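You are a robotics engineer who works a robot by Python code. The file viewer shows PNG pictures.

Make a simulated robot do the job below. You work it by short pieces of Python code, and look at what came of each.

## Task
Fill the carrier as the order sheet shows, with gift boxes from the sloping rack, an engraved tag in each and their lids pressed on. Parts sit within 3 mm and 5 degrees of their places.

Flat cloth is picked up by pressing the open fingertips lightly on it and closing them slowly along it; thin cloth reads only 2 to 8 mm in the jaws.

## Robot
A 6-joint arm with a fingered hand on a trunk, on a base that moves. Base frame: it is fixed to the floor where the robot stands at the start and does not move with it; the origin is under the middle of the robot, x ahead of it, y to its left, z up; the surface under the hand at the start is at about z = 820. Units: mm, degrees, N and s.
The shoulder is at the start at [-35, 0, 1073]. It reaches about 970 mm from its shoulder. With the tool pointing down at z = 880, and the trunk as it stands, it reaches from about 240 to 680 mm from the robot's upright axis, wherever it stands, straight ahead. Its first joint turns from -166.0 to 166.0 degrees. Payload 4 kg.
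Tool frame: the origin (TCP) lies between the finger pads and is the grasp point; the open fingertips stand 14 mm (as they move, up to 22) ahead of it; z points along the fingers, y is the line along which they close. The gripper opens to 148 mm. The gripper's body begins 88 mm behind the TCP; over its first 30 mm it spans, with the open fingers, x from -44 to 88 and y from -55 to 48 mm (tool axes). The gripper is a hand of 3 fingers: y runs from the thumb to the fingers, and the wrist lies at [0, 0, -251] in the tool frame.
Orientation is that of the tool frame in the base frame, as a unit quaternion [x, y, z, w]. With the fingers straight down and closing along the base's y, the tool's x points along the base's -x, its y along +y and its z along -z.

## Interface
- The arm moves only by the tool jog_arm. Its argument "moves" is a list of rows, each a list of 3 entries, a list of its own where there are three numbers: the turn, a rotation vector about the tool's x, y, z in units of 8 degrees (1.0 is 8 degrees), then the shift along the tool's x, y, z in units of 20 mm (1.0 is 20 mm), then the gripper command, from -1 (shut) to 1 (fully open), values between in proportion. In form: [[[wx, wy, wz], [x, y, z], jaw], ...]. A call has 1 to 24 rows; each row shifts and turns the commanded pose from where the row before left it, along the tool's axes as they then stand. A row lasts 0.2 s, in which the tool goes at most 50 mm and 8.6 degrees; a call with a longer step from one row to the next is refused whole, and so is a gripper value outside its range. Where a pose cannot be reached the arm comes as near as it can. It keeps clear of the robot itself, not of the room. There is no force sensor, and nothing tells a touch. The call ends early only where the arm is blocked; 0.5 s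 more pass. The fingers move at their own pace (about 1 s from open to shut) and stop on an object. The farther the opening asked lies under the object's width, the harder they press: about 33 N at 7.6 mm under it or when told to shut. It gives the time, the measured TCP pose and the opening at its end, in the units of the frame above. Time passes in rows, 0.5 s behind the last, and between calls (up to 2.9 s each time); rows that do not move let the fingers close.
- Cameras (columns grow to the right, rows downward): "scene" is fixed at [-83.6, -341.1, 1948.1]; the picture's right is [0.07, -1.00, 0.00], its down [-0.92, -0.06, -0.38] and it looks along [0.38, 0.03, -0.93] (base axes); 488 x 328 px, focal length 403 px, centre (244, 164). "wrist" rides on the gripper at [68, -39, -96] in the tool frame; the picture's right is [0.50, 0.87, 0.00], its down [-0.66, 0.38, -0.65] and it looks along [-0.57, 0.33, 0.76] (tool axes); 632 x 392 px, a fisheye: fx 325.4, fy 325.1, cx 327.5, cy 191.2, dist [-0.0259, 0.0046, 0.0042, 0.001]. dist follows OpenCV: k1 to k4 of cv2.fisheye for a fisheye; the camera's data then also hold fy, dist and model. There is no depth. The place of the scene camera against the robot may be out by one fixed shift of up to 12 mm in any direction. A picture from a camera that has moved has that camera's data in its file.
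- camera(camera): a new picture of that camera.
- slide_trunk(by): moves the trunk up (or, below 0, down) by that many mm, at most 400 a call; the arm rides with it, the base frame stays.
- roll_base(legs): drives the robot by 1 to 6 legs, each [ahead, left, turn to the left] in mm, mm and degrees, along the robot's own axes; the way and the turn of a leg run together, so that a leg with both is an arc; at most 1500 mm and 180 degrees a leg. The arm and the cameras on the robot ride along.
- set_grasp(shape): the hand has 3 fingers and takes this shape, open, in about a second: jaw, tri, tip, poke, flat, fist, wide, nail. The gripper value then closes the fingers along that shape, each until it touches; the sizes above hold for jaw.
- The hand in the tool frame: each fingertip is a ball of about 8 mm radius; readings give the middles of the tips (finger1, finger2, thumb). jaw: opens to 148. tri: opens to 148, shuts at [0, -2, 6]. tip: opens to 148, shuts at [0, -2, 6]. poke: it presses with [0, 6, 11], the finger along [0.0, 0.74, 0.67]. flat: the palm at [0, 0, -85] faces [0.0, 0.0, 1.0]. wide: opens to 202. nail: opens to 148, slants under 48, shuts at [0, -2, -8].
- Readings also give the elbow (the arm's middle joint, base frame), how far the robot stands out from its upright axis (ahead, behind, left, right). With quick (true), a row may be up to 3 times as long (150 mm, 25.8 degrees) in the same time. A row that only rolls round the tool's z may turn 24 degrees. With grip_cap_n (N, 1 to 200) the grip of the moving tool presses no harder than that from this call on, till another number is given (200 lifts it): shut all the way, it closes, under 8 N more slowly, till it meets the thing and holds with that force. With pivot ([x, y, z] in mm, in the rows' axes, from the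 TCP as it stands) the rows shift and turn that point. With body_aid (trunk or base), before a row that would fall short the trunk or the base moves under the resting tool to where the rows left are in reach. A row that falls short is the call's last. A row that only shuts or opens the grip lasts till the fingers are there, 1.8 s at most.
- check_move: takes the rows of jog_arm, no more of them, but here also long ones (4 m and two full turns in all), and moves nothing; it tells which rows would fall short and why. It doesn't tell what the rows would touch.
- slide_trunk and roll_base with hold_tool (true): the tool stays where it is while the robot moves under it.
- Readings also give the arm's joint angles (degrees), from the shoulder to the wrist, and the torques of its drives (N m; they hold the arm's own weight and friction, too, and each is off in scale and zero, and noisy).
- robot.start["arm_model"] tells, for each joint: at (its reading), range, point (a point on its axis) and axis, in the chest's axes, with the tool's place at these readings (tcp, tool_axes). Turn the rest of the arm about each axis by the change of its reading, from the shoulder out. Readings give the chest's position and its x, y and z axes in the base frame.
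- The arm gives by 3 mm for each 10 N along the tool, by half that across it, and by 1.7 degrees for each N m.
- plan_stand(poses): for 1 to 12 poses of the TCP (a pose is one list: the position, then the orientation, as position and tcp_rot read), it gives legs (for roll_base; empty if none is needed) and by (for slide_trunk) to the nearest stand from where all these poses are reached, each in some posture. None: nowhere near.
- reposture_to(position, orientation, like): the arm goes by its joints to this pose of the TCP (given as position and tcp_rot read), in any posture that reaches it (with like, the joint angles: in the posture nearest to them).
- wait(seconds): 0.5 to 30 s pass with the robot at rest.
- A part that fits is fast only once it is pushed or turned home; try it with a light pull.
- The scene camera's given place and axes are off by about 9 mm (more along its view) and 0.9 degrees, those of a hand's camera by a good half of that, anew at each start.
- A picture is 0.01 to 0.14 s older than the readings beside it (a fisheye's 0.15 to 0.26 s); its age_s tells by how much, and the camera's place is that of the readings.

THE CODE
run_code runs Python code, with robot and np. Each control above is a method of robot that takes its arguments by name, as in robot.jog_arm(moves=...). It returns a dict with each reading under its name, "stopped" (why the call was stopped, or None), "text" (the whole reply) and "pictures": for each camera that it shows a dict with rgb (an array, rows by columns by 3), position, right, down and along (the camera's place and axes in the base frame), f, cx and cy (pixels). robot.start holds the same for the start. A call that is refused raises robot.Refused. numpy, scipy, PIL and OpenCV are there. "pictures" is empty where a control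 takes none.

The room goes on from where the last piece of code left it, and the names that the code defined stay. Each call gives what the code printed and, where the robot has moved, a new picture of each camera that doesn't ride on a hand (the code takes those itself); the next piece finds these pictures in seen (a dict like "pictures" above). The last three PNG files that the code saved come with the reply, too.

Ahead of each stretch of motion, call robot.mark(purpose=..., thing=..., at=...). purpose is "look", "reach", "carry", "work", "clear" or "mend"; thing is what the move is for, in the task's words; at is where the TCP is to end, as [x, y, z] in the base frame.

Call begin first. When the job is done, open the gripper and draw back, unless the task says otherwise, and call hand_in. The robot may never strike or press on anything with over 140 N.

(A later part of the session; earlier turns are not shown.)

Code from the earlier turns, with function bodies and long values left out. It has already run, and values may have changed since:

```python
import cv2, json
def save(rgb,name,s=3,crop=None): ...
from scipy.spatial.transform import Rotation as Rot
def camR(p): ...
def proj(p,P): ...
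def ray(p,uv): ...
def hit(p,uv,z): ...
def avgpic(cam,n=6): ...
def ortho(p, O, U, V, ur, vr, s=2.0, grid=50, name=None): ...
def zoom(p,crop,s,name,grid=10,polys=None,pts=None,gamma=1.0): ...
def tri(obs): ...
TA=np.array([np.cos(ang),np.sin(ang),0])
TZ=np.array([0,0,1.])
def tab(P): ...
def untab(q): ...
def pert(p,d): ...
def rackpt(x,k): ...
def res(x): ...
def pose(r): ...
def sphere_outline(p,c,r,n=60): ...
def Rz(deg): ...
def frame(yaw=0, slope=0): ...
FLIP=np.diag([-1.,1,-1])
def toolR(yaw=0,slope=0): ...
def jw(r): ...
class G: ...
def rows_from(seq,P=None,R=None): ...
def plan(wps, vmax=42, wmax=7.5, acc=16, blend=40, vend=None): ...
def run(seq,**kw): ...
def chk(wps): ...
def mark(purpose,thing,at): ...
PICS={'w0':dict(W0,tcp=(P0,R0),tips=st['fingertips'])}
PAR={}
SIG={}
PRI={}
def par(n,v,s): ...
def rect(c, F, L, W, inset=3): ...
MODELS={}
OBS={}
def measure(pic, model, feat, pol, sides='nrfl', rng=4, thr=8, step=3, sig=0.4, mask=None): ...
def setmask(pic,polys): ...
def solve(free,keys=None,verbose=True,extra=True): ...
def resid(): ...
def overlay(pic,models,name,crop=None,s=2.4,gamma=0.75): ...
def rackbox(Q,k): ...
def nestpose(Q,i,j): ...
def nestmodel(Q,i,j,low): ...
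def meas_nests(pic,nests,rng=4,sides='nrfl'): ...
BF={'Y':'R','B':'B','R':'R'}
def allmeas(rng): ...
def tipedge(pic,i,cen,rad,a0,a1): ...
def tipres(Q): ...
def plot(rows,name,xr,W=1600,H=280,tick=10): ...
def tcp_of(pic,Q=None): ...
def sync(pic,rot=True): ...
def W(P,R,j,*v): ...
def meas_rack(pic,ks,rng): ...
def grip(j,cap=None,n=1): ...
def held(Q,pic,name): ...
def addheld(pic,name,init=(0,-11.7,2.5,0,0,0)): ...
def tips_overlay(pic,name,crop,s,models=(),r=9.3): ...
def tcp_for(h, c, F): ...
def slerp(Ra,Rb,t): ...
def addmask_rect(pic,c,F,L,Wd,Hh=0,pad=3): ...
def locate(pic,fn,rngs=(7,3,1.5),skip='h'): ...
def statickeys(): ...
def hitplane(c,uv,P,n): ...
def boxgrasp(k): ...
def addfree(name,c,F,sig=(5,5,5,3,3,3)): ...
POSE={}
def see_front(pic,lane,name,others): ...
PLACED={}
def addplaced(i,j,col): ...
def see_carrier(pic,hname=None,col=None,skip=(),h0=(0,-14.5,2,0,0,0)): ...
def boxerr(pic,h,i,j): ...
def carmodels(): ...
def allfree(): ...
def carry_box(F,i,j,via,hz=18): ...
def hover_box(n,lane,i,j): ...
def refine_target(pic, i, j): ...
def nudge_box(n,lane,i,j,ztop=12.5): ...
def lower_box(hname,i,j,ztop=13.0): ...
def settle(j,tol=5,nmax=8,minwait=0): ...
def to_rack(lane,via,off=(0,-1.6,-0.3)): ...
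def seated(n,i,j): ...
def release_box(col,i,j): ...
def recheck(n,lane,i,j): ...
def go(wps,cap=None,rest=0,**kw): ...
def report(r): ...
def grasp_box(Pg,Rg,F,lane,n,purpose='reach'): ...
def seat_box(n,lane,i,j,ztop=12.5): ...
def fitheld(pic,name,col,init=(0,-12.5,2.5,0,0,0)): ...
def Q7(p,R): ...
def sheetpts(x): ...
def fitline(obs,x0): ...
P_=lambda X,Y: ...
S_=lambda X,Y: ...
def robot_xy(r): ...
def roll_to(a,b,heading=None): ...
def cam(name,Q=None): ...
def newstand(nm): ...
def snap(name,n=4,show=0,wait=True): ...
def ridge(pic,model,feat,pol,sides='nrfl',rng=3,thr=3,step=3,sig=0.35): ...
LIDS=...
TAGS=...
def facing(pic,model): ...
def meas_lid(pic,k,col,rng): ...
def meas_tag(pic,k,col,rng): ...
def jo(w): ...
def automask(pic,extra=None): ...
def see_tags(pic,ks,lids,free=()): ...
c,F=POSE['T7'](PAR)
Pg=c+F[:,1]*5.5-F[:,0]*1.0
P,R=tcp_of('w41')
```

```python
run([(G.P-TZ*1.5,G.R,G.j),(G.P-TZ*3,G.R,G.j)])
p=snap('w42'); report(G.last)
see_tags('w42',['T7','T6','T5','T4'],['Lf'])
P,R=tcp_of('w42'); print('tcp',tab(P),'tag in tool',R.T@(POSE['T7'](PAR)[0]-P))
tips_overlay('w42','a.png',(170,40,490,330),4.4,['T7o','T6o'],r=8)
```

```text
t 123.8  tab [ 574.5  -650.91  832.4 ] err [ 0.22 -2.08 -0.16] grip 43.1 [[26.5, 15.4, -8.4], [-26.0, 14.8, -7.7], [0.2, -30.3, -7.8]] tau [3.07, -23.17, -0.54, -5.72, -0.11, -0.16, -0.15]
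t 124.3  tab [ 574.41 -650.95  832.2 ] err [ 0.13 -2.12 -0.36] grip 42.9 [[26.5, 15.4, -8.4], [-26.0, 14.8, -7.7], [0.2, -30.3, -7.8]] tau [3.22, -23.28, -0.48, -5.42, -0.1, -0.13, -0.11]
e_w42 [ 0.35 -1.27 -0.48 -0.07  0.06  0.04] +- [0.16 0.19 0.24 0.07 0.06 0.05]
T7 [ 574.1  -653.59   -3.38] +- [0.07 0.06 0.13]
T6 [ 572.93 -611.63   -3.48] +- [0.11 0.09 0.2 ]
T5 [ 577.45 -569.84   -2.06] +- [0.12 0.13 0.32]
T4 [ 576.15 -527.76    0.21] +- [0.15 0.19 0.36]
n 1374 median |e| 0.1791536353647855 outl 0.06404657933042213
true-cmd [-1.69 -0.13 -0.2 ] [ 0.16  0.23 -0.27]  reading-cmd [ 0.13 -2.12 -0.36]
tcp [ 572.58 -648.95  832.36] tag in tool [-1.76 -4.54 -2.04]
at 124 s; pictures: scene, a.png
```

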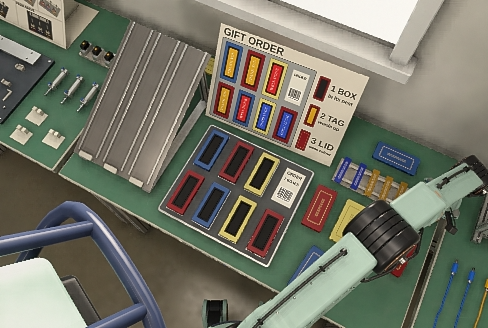

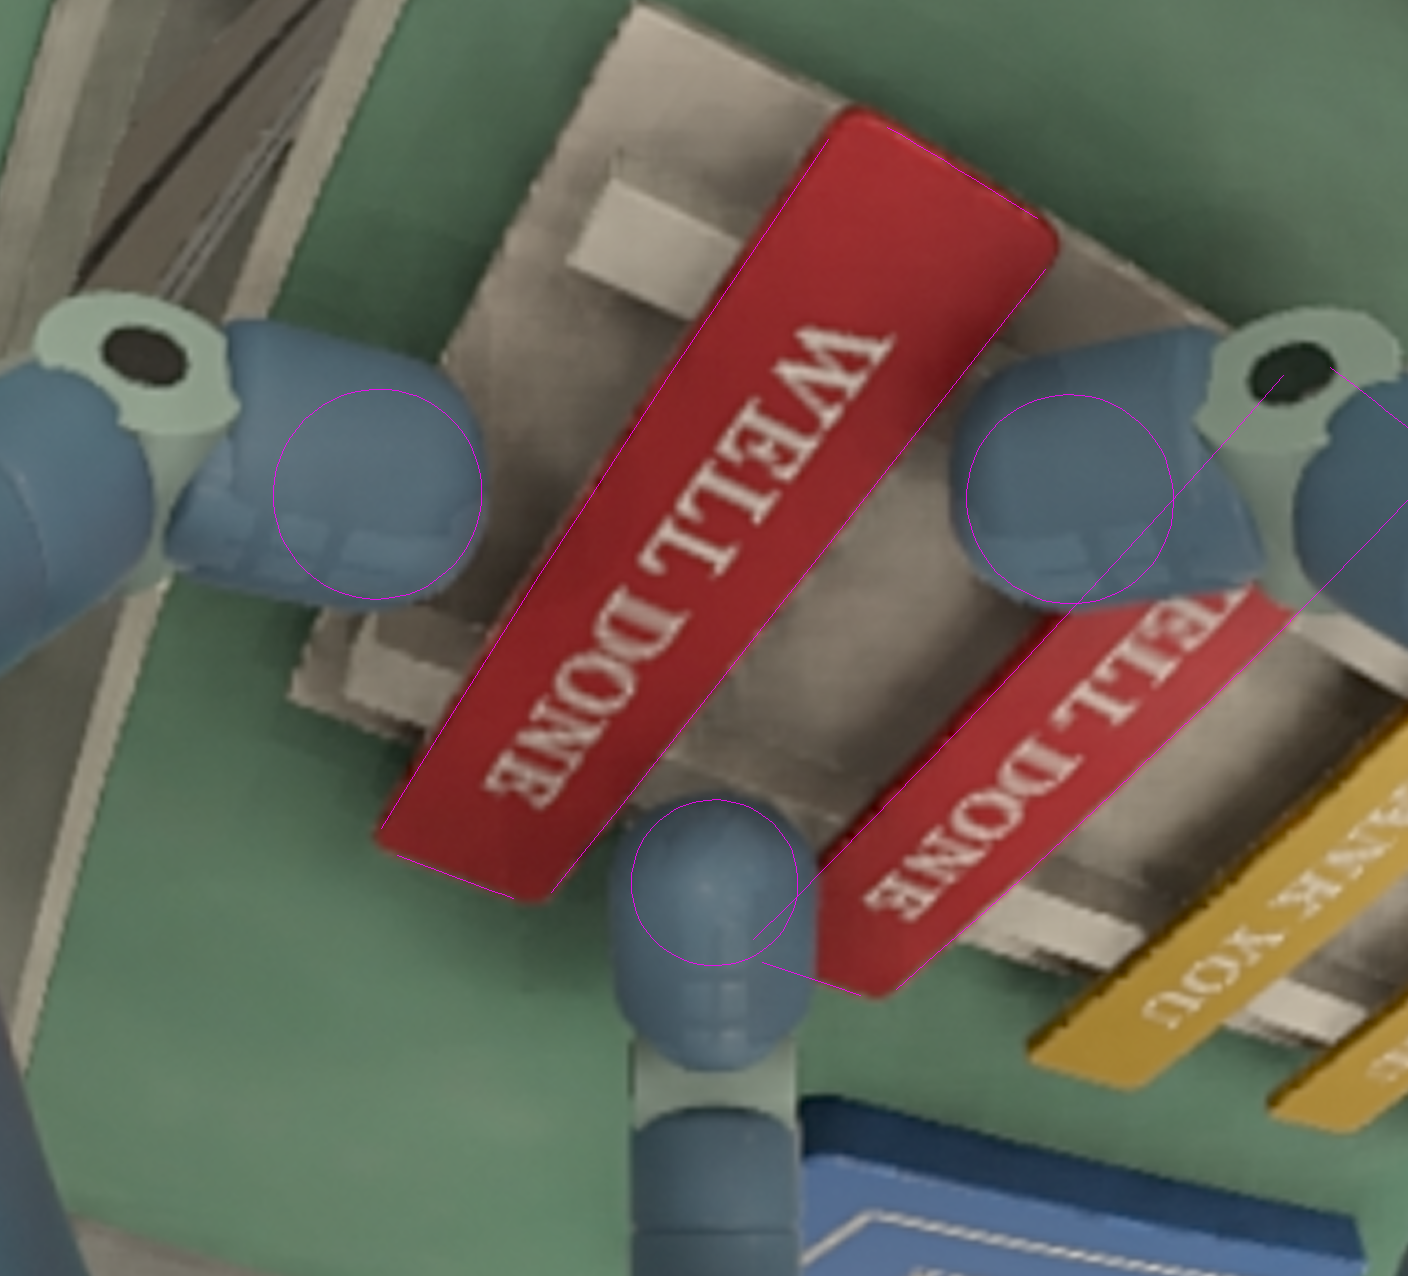

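```python
grip(-1,5)
p=snap('w43'); report(G.last)
tips_overlay('w43','a.png',(170,40,490,330),4.4,['T7o','T6o'],r=8)
```

```text
t 125.8  tab [ 573.57 -649.78  831.1 ] err [-0.7  -0.96 -1.46] grip 24.1 [[15.7, 10.4, -9.1], [-14.3, 8.5, -9.0], [0.0, -23.6, -8.4]] tau [3.07, -23.53, -0.64, -5.45, -0.1, -0.04, -0.12]
t 126.3  tab [ 573.62 -649.65  831.6 ] err [-0.65 -0.82 -0.96] grip 22.7 [[13.4, 8.8, -8.7], [-13.3, 9.0, -8.3], [0.2, -22.0, -7.3]] tau [3.13, -23.15, -0.47, -4.8, -0.2, -0.04, -0.1]
at 126 s; pictures: scene, a.png
```

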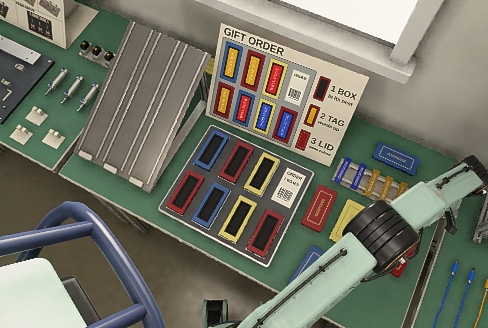

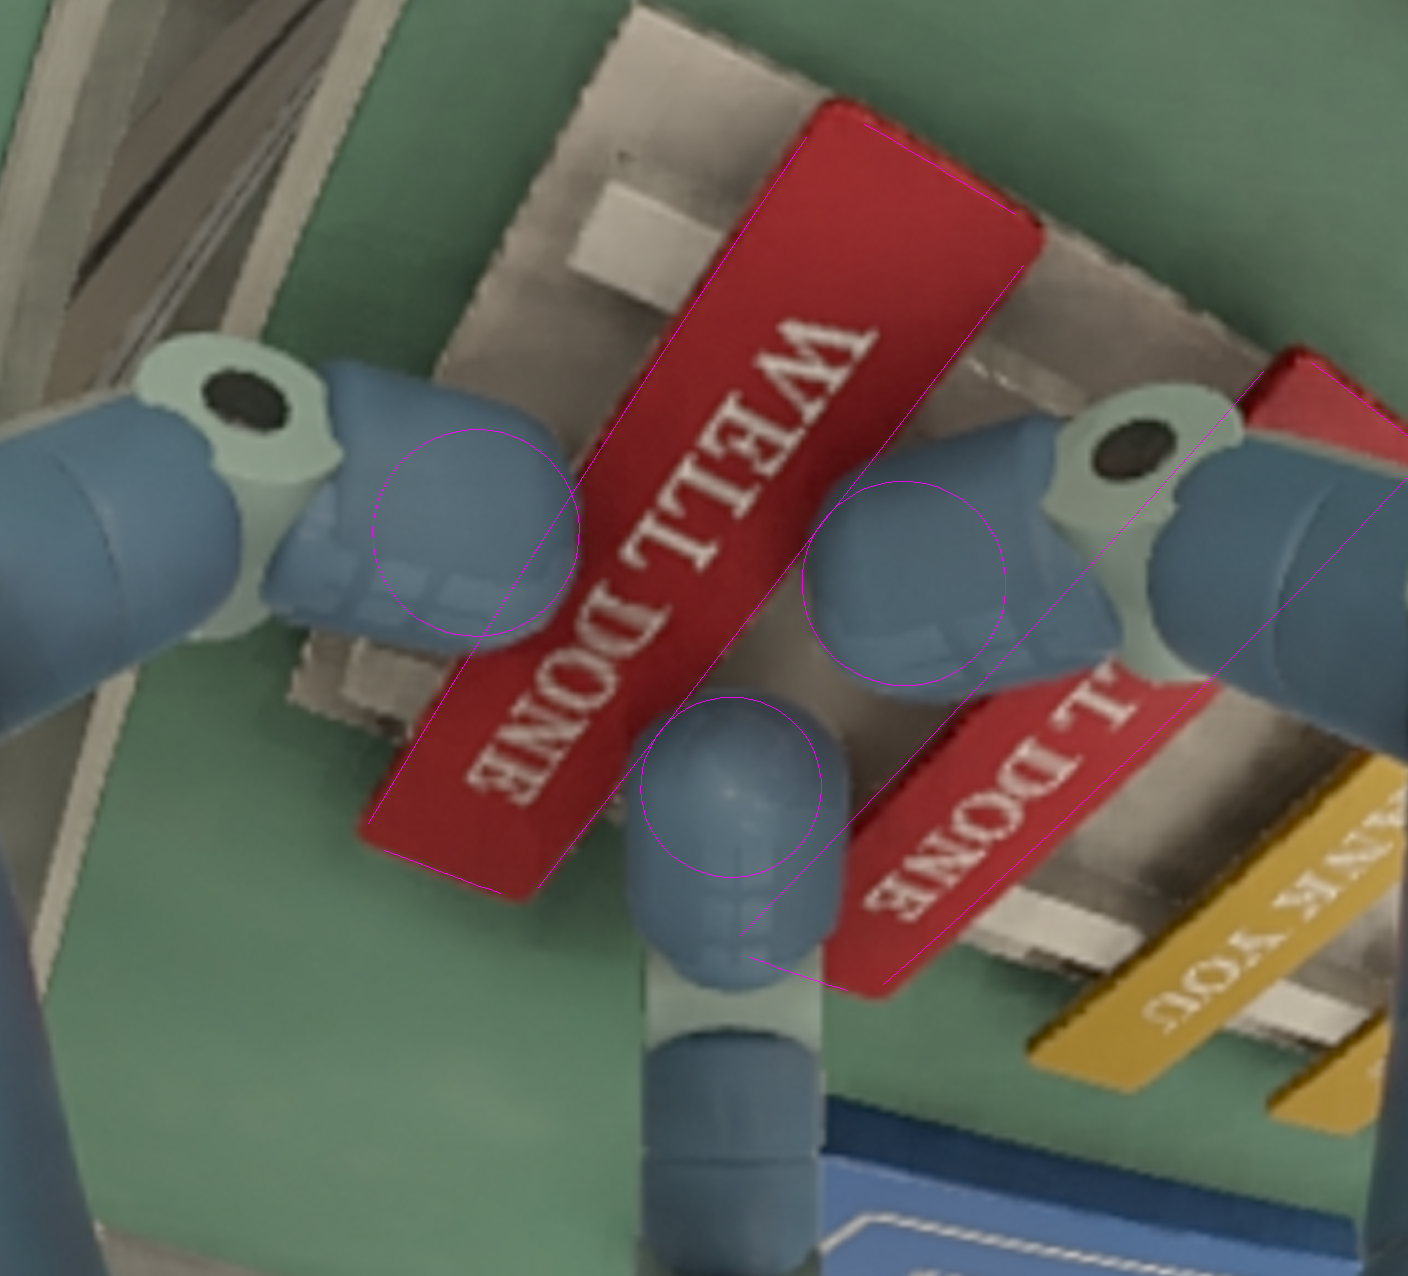

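```python
mark('carry','red tag',POSE['P02'](PAR)[0])
run([(G.P+TZ*d,G.R,-1) for d in(4,12,20,28)])
p=snap('w44'); report(G.last)
def heldrect(pic,name,init,L,Wd,sig=(10,10,10,10,10,10)):
    par(name,init,sig)
    MODELS[name+'o']=lambda Q:rect(*held(Q,pic,name),*Q['tag'][0:2],3)
    def b(Q):
        c,F=held(Q,pic,name); return rect(c-F[:,2]*Q['tth'][0],F,*Q['tag'][0:2],3)
    MODELS[name+'b']=b
def fittag(pic,name,col,init=(-1.5,-6.3,-2,0,0,0)):
    heldrect(pic,name,init,0,0,sig=(10,10,1.5,5,3,10))
    for rng in(8,3,1.5):
        meas_tag(pic,name,col,rng); solve([name],[(pic,name+'o'),(pic,name+'b')],extra=False,verbose=rng<2)
fittag('w44','h44','R')
overlay('w44',['h44o','h44b','T6o','T7o'],'a.png',(170,40,490,330),4.4)
```

```text
t 127.5  tab [ 573.11 -650.97  858.4 ] err [-1.17 -2.14 -2.16] grip 22.2 [[11.0, 8.5, -9.4], [-11.8, 9.2, -10.3], [0.2, -22.0, -7.3]] tau [3.37, -23.33, -0.54, -6.06, -0.16, 0.06, -0.1]
t 128.0  tab [ 573.2  -650.93  858.1 ] err [-1.08 -2.1  -2.46] grip 22.2 [[11.0, 8.5, -9.4], [-11.8, 9.2, -10.3], [0.2, -22.0, -7.3]] tau [3.25, -23.74, -0.53, -5.85, -0.14, -0.02, -0.13]
h44 [-1.28 -7.19 -2.55 -5.49  0.53 -0.1 ] +- [0.28 0.26 0.68 1.72 0.63 0.26]
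n 124 median |e| 0.21551615302065347 outl 0.024193548387096774
at 128 s; pictures: scene, a.png
```

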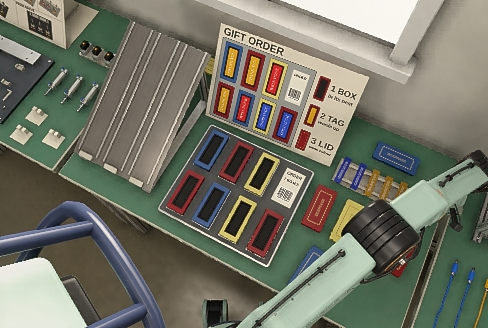

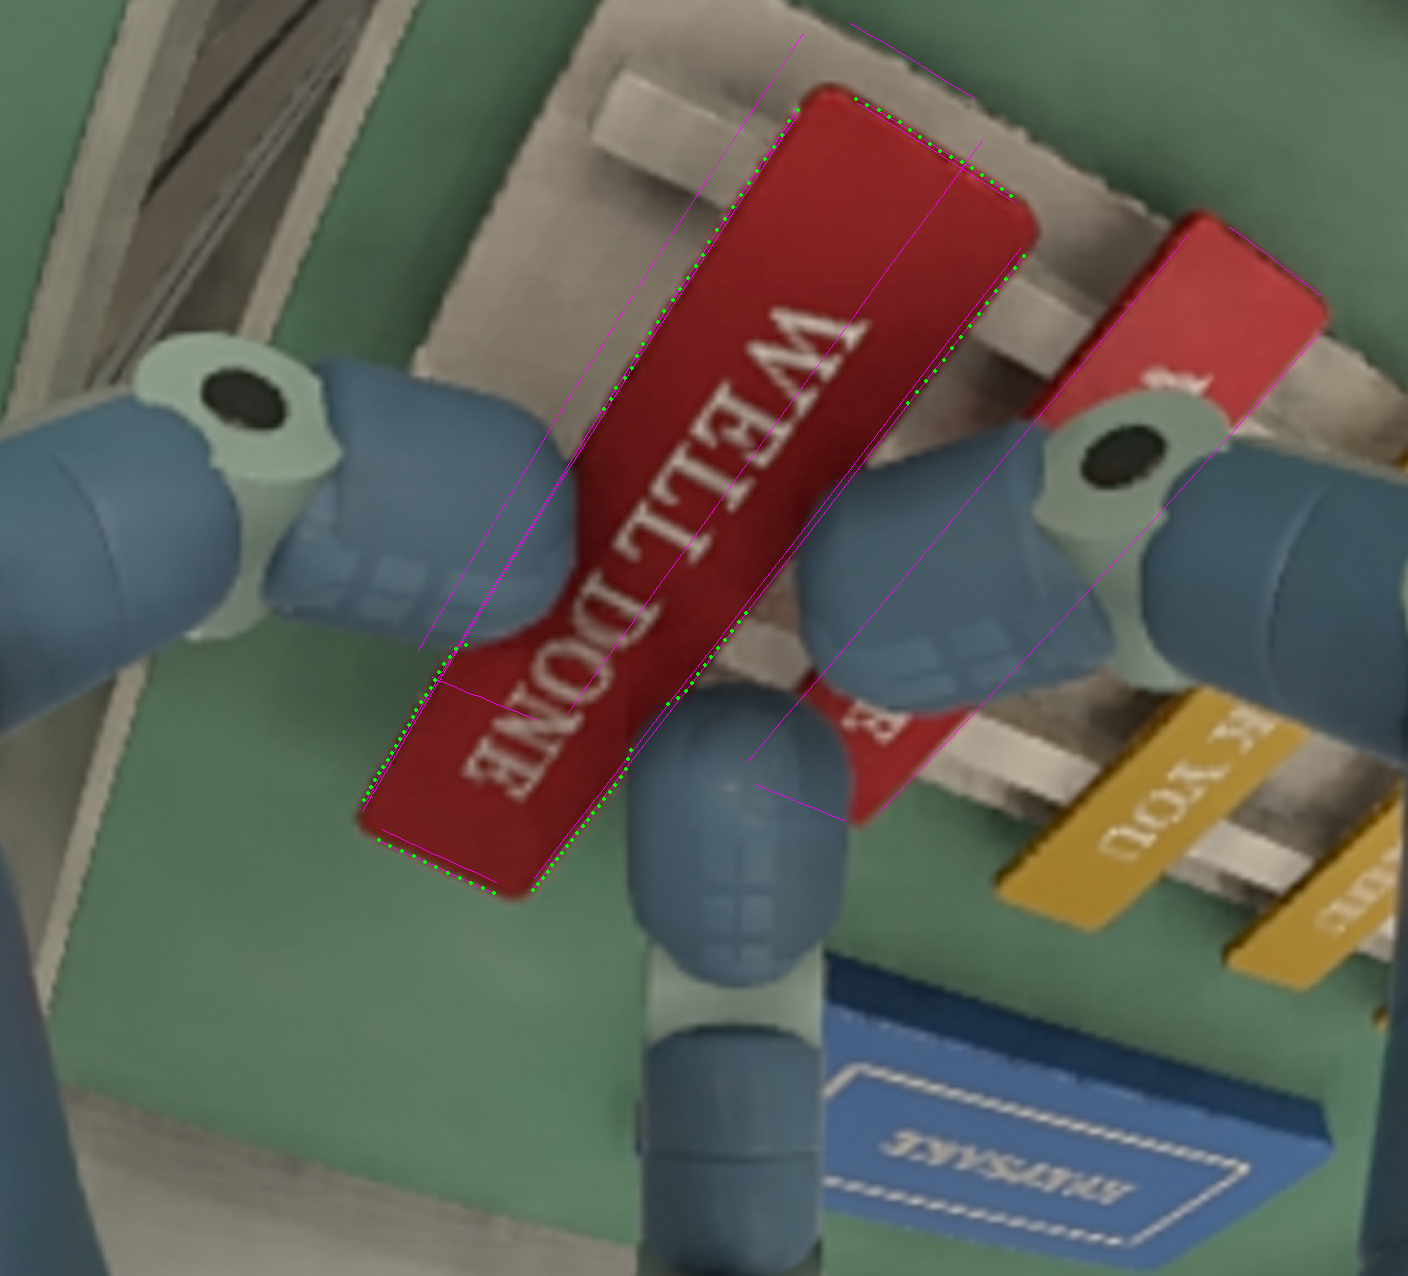

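```python
PAR['bh'][0]=11.5
# forget old box observations: boxes may have shifted inside their nests
for k in list(OBS):
    if k[1][0]=='P': del OBS[k]
for k in PLACED: PRI['P%d%d'%k]=PAR['P%d%d'%k].copy()*0.5; SIG['P%d%d'%k][:]=[0.9,1.2,0.7]
for k,cl in PLACED.items():
    for rng in(2,1.2): measure('s7','P%d%di'%k,BF[cl],-1,rng=rng,thr=8,step=2,sig=0.6); solve(['P%d%d'%k],[('s7','P%d%di'%k)],extra=False,verbose=False)
    print(k,cl,PAR['P%d%d'%k])
def over_box(h,ij,dz,flat=True):
    c,F=POSE['P%d%d'%ij](PAR); hh=np.array(h,float).copy()
    if flat: hh[3:5]=0
    P,R=tcp_for(hh,c,F); P[2]=c[2]+dz; return P,R
G.off=untab([-1.5,1.5,0]); G.offR=np.eye(3)
Ph,Rh=over_box(PAR['h44'],(0,2),14)
mark('carry','red tag',Ph-TZ*13)
go([(G.P+TZ*22-TA*10,G.R,-1),W(Ph+TZ*22,Rh,-1),W(Ph,Rh,-1,12)],vmax=32,acc=10,blend=35)
def see_boxes(pic,target,hname=None,hL=88,hW=20):
    automask(pic)
    if hname: addmask_rect(pic,*held(PAR,pic,hname),hL,hW,3,3)
    cam(pic); old=SIG['e_'+pic].copy(); SIG['e_'+pic]=old*2.5
    ks=[k for k in PLACED if k not in G.lidded]
    for rng in(7,3,1.5):
        for k in ks: measure(pic,'P%d%di'%k,BF[PLACED[k]],-1,rng=rng,thr=10)
        solve(['e_'+pic]+['P%d%d'%k for k in ks],[k for k in OBS if k[1][0]=='P' and k[1].endswith('i')],extra=False,verbose=False)
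    SIG['e_'+pic]=old; print('e',PAR['e_'+pic],'target',PAR['P%d%d'%target],[(s,len(q)) for s,q,_ in OBS[(pic,'P%d%di'%target)]]); sync(pic)
G.lidded=[]
def relerr(pic,h,ij):
    bc,bF=held(PAR,pic,h); c,Fn=POSE['P%d%d'%ij](PAR); e=(bc-c)@Fn; r=Rot.from_matrix(Fn.T@bF).as_rotvec(degrees=True); print('held in box',e,r,'tcp above',(tcp_of(pic)[0]-c)[2].round(2)); return e,r
snap('w45'); fittag('w45','h45','R',PAR['h44']); see_boxes('w45',(0,2),'h45'); relerr('w45','h45',(0,2))
overlay('w45',['h45o']+['P%d%di'%k for k in PLACED],'a.png')
```

```text
(0, 2) Y [0.28 1.   0.02]
(1, 2) Y [ 0.33 -0.91 -0.11]
(1, 1) B [ 0.5   0.76 -0.07]
(0, 0) B [-0.37 -0.4   0.2 ]
(0, 1) R [ 0.06 -0.57 -0.08]
(1, 0) R [ 0.23 -1.06 -0.2 ]
(1, 3) R [ 0.36 -0.41  0.11]
t 132.3  tab [ 462.62 -180.94  856.2 ] err [-0.12  0.89 -2.91] grip 22.2 [[12.7, 9.8, -10.6], [-11.8, 9.2, -10.3], [0.2, -22.0, -7.3]] tau [0.77, -18.76, -0.58, -4.16, -0.05, -0.06, -0.17]
h45 [-1.11 -7.43 -3.17 -6.38  0.71 -0.03] +- [0.27 0.25 0.66 1.74 0.61 0.25]
n 137 median |e| 0.14168384094917594 outl 0.014598540145985401
e [-1.07 -0.76 -0.   -0.12 -0.23  0.16] target [ 0.1   1.22 -0.11] [('n', 29), ('r', 44), ('f', 4), ('l', 40)]
true-cmd [ 0.02  0.32 -2.31] [ 0.11 -0.03 -0.12]  reading-cmd [-0.27  0.72 -2.41]
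held in box [ 1.54 -1.6  14.85] [ 6.5   0.68 -0.04] tcp above 11.69
at 133 s; pictures: scene, a.png
```

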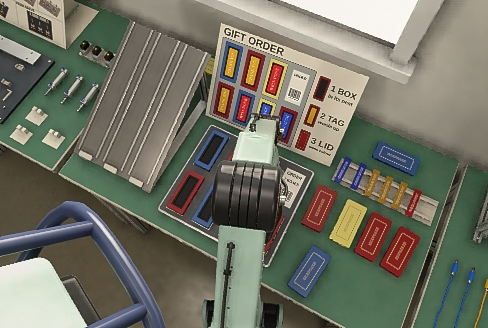

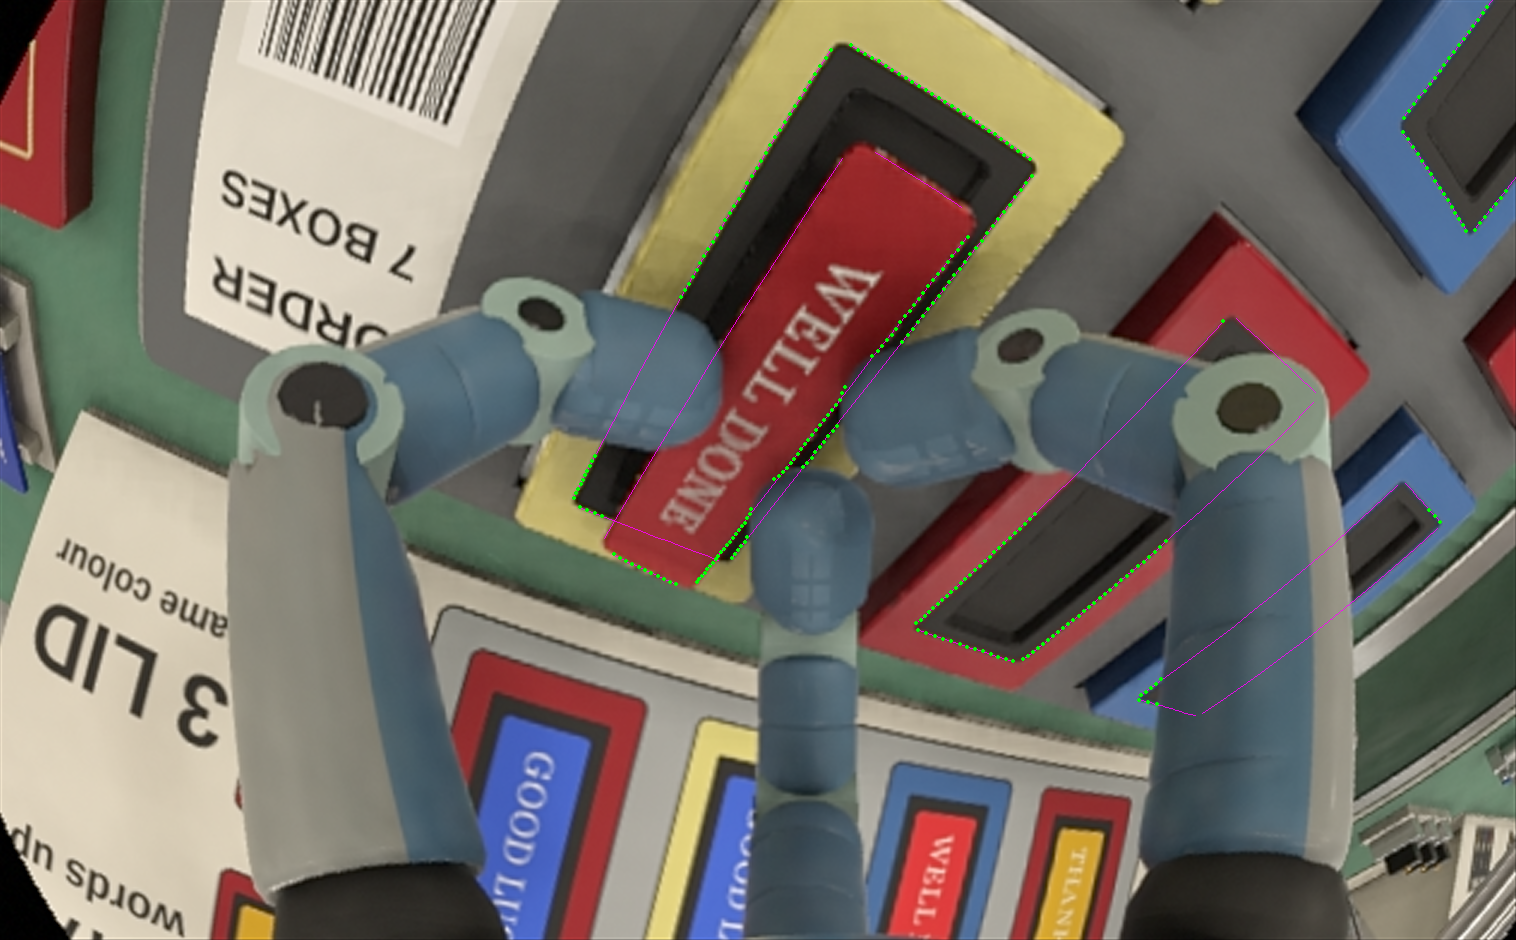

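```python
def lower_tag(h,ij,dz=0.8):
    P1,R1=over_box(PAR[h],ij,7); P2,R2=over_box(PAR[h],ij,dz)
    go([W(P1,R1,-1),W(P2,R2,-1,4)],vmax=8,acc=6,blend=3)
lower_tag('h45',(0,2))
snap('w46'); fittag('w46','h46','R',PAR['h45']); see_boxes('w46',(0,2),'h46'); relerr('w46','h46',(0,2))
overlay('w46',['h46o','P02i'],'a.png',(190,0,490,290),4.4)
```

```text
t 133.9  tab [ 461.18 -180.14  846.8 ] err [-0.05  0.05 -1.42] grip 22.2 [[12.7, 9.8, -10.6], [-11.8, 9.2, -10.3], [0.2, -22.0, -7.3]] tau [0.52, -17.94, -0.61, -4.67, -0.11, -0.08, -0.14]
h46 [-1.22 -7.32 -3.06 -6.61  0.7  -0.03] +- [0.27 0.25 0.65 1.72 0.6  0.25]
n 132 median |e| 0.12122907416183408 outl 0.015151515151515152
e [-1.67 -0.81 -0.7  -0.05 -0.1   0.07] target [ 0.1   1.21 -0.12] [('n', 31), ('r', 48), ('f', 14), ('l', 29)]
true-cmd [-0.91 -0.38 -1.89] [ 0.27 -0.06 -0.17]  reading-cmd [ 0.08  0.   -1.42]
held in box [-0.81 -0.62  4.26] [ 6.76  0.67 -0.05] tcp above 1.22
at 134 s; pictures: scene, a.png
```

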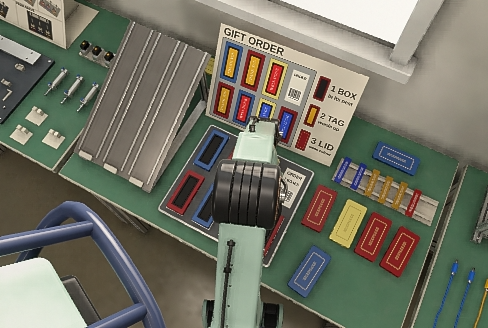

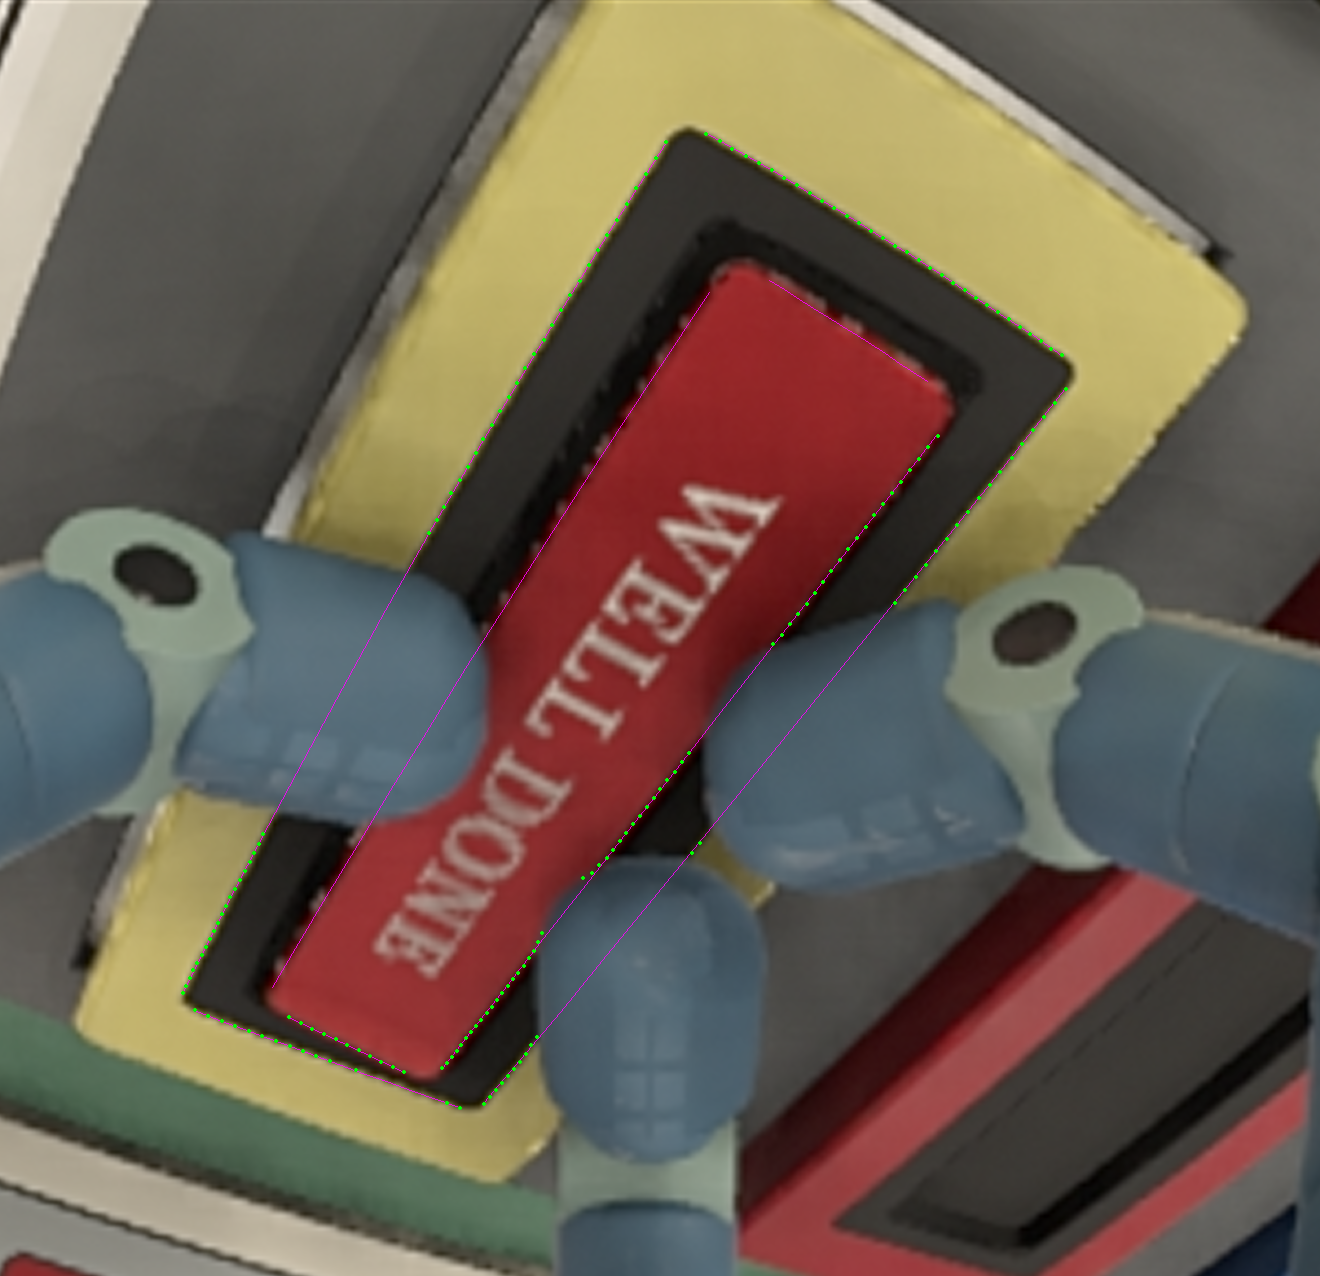

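```python
mark('clear','red tag',G.P+TZ*30)
grip(jo(44))
snap('w47'); report(G.last); see_boxes('w47',(0,2))
def tagin(pic,ij,col):
    nm='I%d%d'%ij; par(nm,[0,0,-1,0,0,0],[5,5,3,5,3,5])
    def ps(Q):
        c,F=POSE['P%d%d'%ij](Q); d=Q[nm]; return c+F@d[:3],F@Rot.from_rotvec(np.radians(d[3:])).as_matrix()
    POSE[nm]=ps; MODELS[nm+'o']=lambda Q:rect(*ps(Q),*Q['tag'][0:2],3); MODELS[nm+'b']=lambda Q:rect(ps(Q)[0]-ps(Q)[1][:,2]*Q['tth'][0],ps(Q)[1],*Q['tag'][0:2],3)
    for rng in(8,3,1.5):
        meas_tag(pic,nm,col,rng); solve([nm],[(pic,nm+'o'),(pic,nm+'b')],extra=False,verbose=rng<2)
    return PAR[nm]
tagin('w47',(0,2),'R')
overlay('w47',['I02o','P02i'],'a.png',(190,0,490,290),4.4)
```

```text
t 135.2  tab [ 461.27 -180.1   846.9 ] err [ 0.04  0.09 -1.32] grip 46.2 [[24.7, 14.5, -7.8], [-25.3, 15.6, -8.0], [0.3, -29.9, -8.0]] tau [0.43, -18.13, -0.69, -4.19, -0.11, -0.03, -0.12]
t 135.7  tab [ 461.31 -180.2   846.9 ] err [ 0.08  0.   -1.32] grip 46.1 [[26.1, 15.1, -8.2], [-26.6, 14.7, -8.7], [0.3, -29.9, -8.0]] tau [0.31, -18.05, -0.59, -4.2, -0.15, 0.01, -0.15]
e [-1.65 -0.76 -0.68 -0.08 -0.08  0.07] target [ 0.1   1.21 -0.12] [('n', 31), ('r', 53), ('f', 21), ('l', 44)]
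true-cmd [-0.94 -0.39 -1.81] [ 0.24 -0.04 -0.18]  reading-cmd [ 0.08  0.   -1.32]
I02 [ 0.24  0.18 -1.64  0.23  0.09 -1.44] +- [0.33 0.31 0.88 1.63 0.81 0.35]
n 158 median |e| 0.09219535955756261 outl 0.0
at 136 s; pictures: scene, a.png
```

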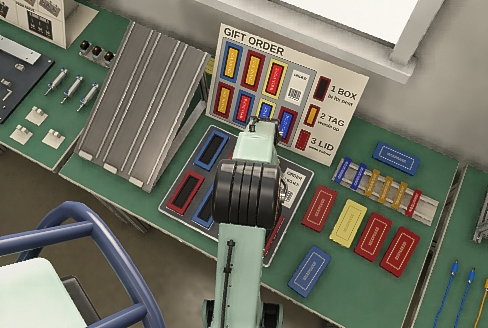

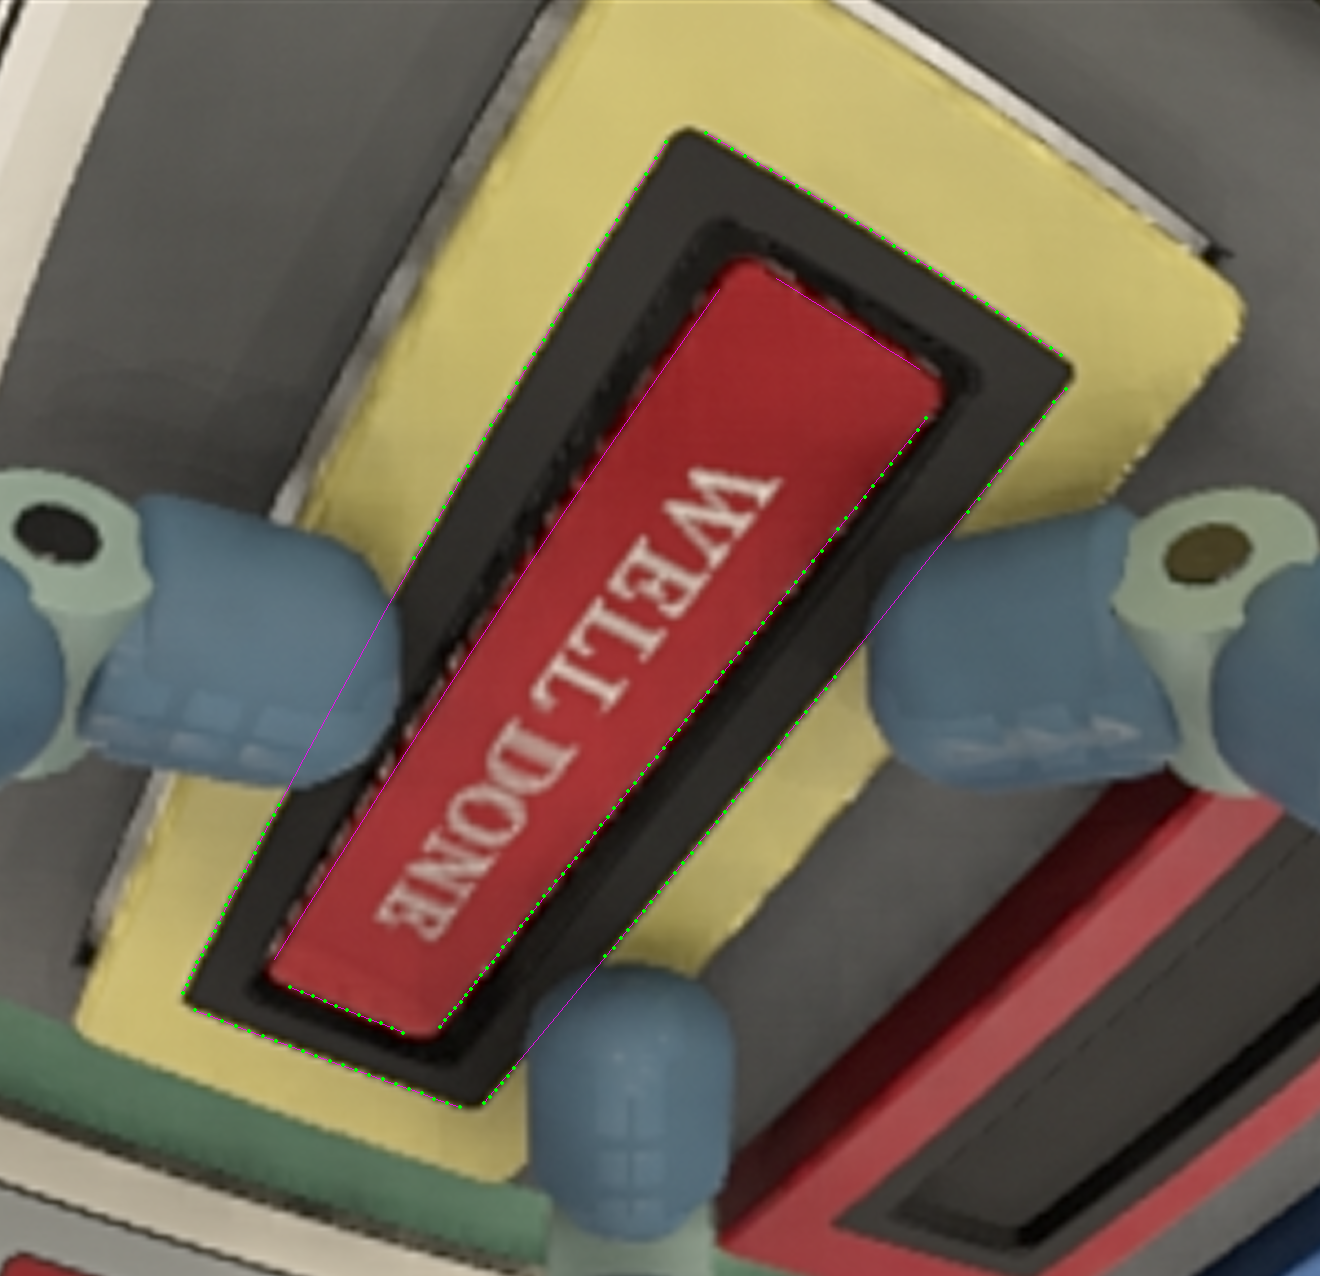

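```python
G.n=48; G.tags=['T6','T5','T4','T3','T2','T1']; CN={'R':'red','G':'gold','B':'blue','Y':'yellow'}
def nxt(): G.n+=1; return 'w%d'%G.n
def tag_pose(k):
    c,F=POSE[k](PAR); P=c+F[:,1]*5.8-F[:,0]*0.7; P[2]=831.3; return P,F@FLIP
def reach_tag(k,off=(-1.2,0.4,-1.3)):
    G.off=untab(off); G.offR=np.eye(3); Pg,Rg=tag_pose(k)
    mark('reach',CN[TAGS[k][1]]+' tag',Pg)
    go([(G.P+TZ*35,G.R,jo(44),20),W(Pg+TZ*45-TA*12,Rg,jo(44)),W(Pg+TZ*16,Rg,jo(44),14)],blend=30)
    pic=nxt(); snap(pic); see_tags(pic,G.tags[:4],['Lf']); return pic
def pinch_tag(k):
    Pg,Rg=tag_pose(k)
    seq=plan([W(Pg+TZ*7,Rg,jo(44)),W(Pg,Rg,jo(44),4)],vmax=8,acc=6,blend=3); seq+=[seq[-1],(seq[-1][0],seq[-1][1],-1)]
    run(seq,grip_cap_n=5)
    pic=nxt(); snap(pic); h='h'+pic[1:]; fittag(pic,h,TAGS[k][1]); G.h=h
    print('grip',G.last['grip_width'],G.last['fingertips'])
    overlay(pic,[h+'o',h+'b'],'a.png',(170,40,490,330),3)
    v=PAR[h]; return 18<G.last['grip_width']<29 and abs(v[0])<4 and abs(v[1]+6.5)<3 and -4.5<v[2]<-1 and abs(v[3])<12 and abs(v[5])<4
def see_tags(pic,ks,lids,free=()):
    for rng in(4,2,1.5):
        for k in ks: meas_tag(pic,k,TAGS[k][1],rng)
        for k in lids: meas_lid(pic,k,LIDS[k][1],rng)
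        solve(['e_'+pic]+list(ks)+list(free),[k for k in OBS if k[1][0] in 'LT' and (k[0]==pic or k[1][:2] in ks)],extra=False,verbose=False)
    print(ks[0],PAR[ks[0]],'e',PAR['e_'+pic]); sync(pic)
for k in list(OBS):
    if k[0] in('w41','w42') and k[1][0]=='T': del OBS[k]
pic=reach_tag('T6')
overlay(pic,['T6o','T6b','T5o'],'b.png',(170,20,490,310),3)
ok=pinch_tag('T6'); print(ok)
```

```text
t 139.3  tab [ 575.08 -604.85  846.6 ] err [ 1.3   1.35 -2.  ] grip 46.1 [[26.1, 15.1, -8.2], [-26.6, 14.7, -8.7], [0.3, -29.9, -8.0]] tau [3.05, -23.73, -0.54, -5.32, -0.12, -0.11, -0.13]
T6 [ 572.93 -611.65   -3.49] e [-0.34 -0.94 -0.79  0.02  0.03 -0.07]
true-cmd [-0.69  0.54 -1.87] [-0.05 -0.11 -0.13]  reading-cmd [ 1.17  1.4  -1.9 ]
t 142.0  tab [ 574.54 -606.62  830.4 ] err [ 1.27 -0.25 -2.77] grip 23.9 [[18.1, 10.3, -7.5], [-12.5, 7.9, -8.0], [0.2, -23.1, -7.3]] tau [3.09, -22.7, -0.61, -4.89, -0.2, -0.08, -0.14]
h50 [-0.1  -7.71 -2.39 -0.75  0.48  3.24] +- [0.27 0.26 0.72 1.51 0.7  0.31]
n 126 median |e| 0.10338092656517861 outl 0.007936507936507936
grip 20.5 [[17.8, 11.5, -7.4], [-6.5, 6.1, -7.6], [0.7, -23.8, -7.5]]
True
at 142 s; pictures: scene, b.png, a.png
```

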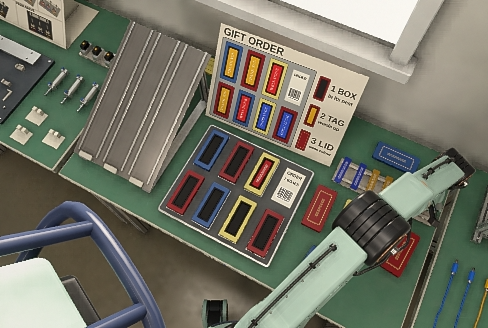

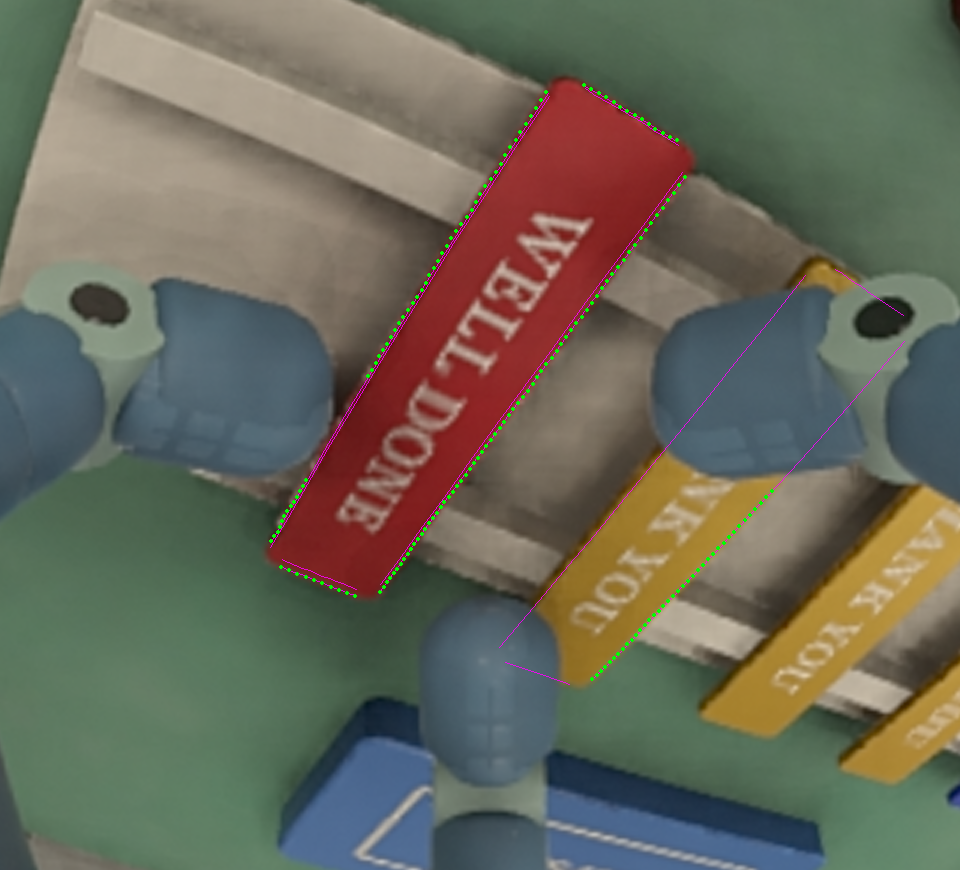

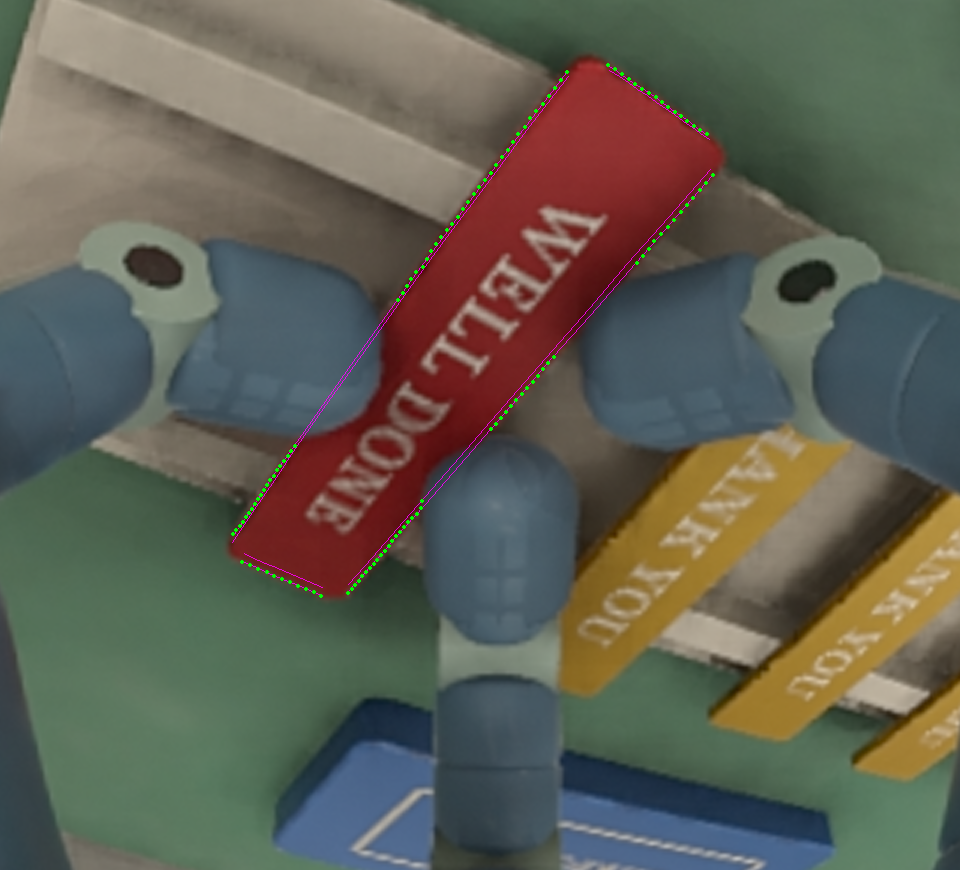

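```python
def lift_tag(k,ij):
    mark('carry',CN[TAGS[k][1]]+' tag',POSE['P%d%d'%ij](PAR)[0])
    run([(G.P+TZ*d,G.R,-1) for d in(3,9,17)])
    pic=nxt(); snap(pic); h='h'+pic[1:]; fittag(pic,h,TAGS[k][1],PAR[G.h]*[1,1,1,0,0,0.5]); G.h=h
    print('grip',G.last['grip_width'],G.last['fingertips'])
    overlay(pic,[h+'o',h+'b'],'a.png',(170,40,490,330),3)
    v=PAR[h]; return 17<G.last['grip_width']<29 and abs(v[0])<4 and abs(v[1]+6.5)<3 and -5<v[2]<-0.5 and abs(v[3])<14 and abs(v[5])<6
ok=lift_tag('T6',(1,1)); print(ok)
```

```text
t 143.5  tab [ 572.32 -608.78  847.6 ] err [-0.96 -2.42 -2.57] grip 16.9 [[13.2, 8.1, -10.1], [-4.1, 5.6, -10.5], [-0.3, -23.4, -7.0]] tau [3.14, -22.86, -0.54, -5.92, -0.11, 0.02, -0.15]
h51 [  2.53  -8.99  -3.83 -14.67   6.16  -0.92] +- [0.22 0.17 0.5  1.86 0.42 0.19]
n 117 median |e| 0.21573947060488038 outl 0.0
grip 16.9 [[13.2, 8.1, -10.1], [-4.1, 5.6, -10.5], [-0.3, -23.4, -7.0]]
False
at 144 s; pictures: scene, a.png
```

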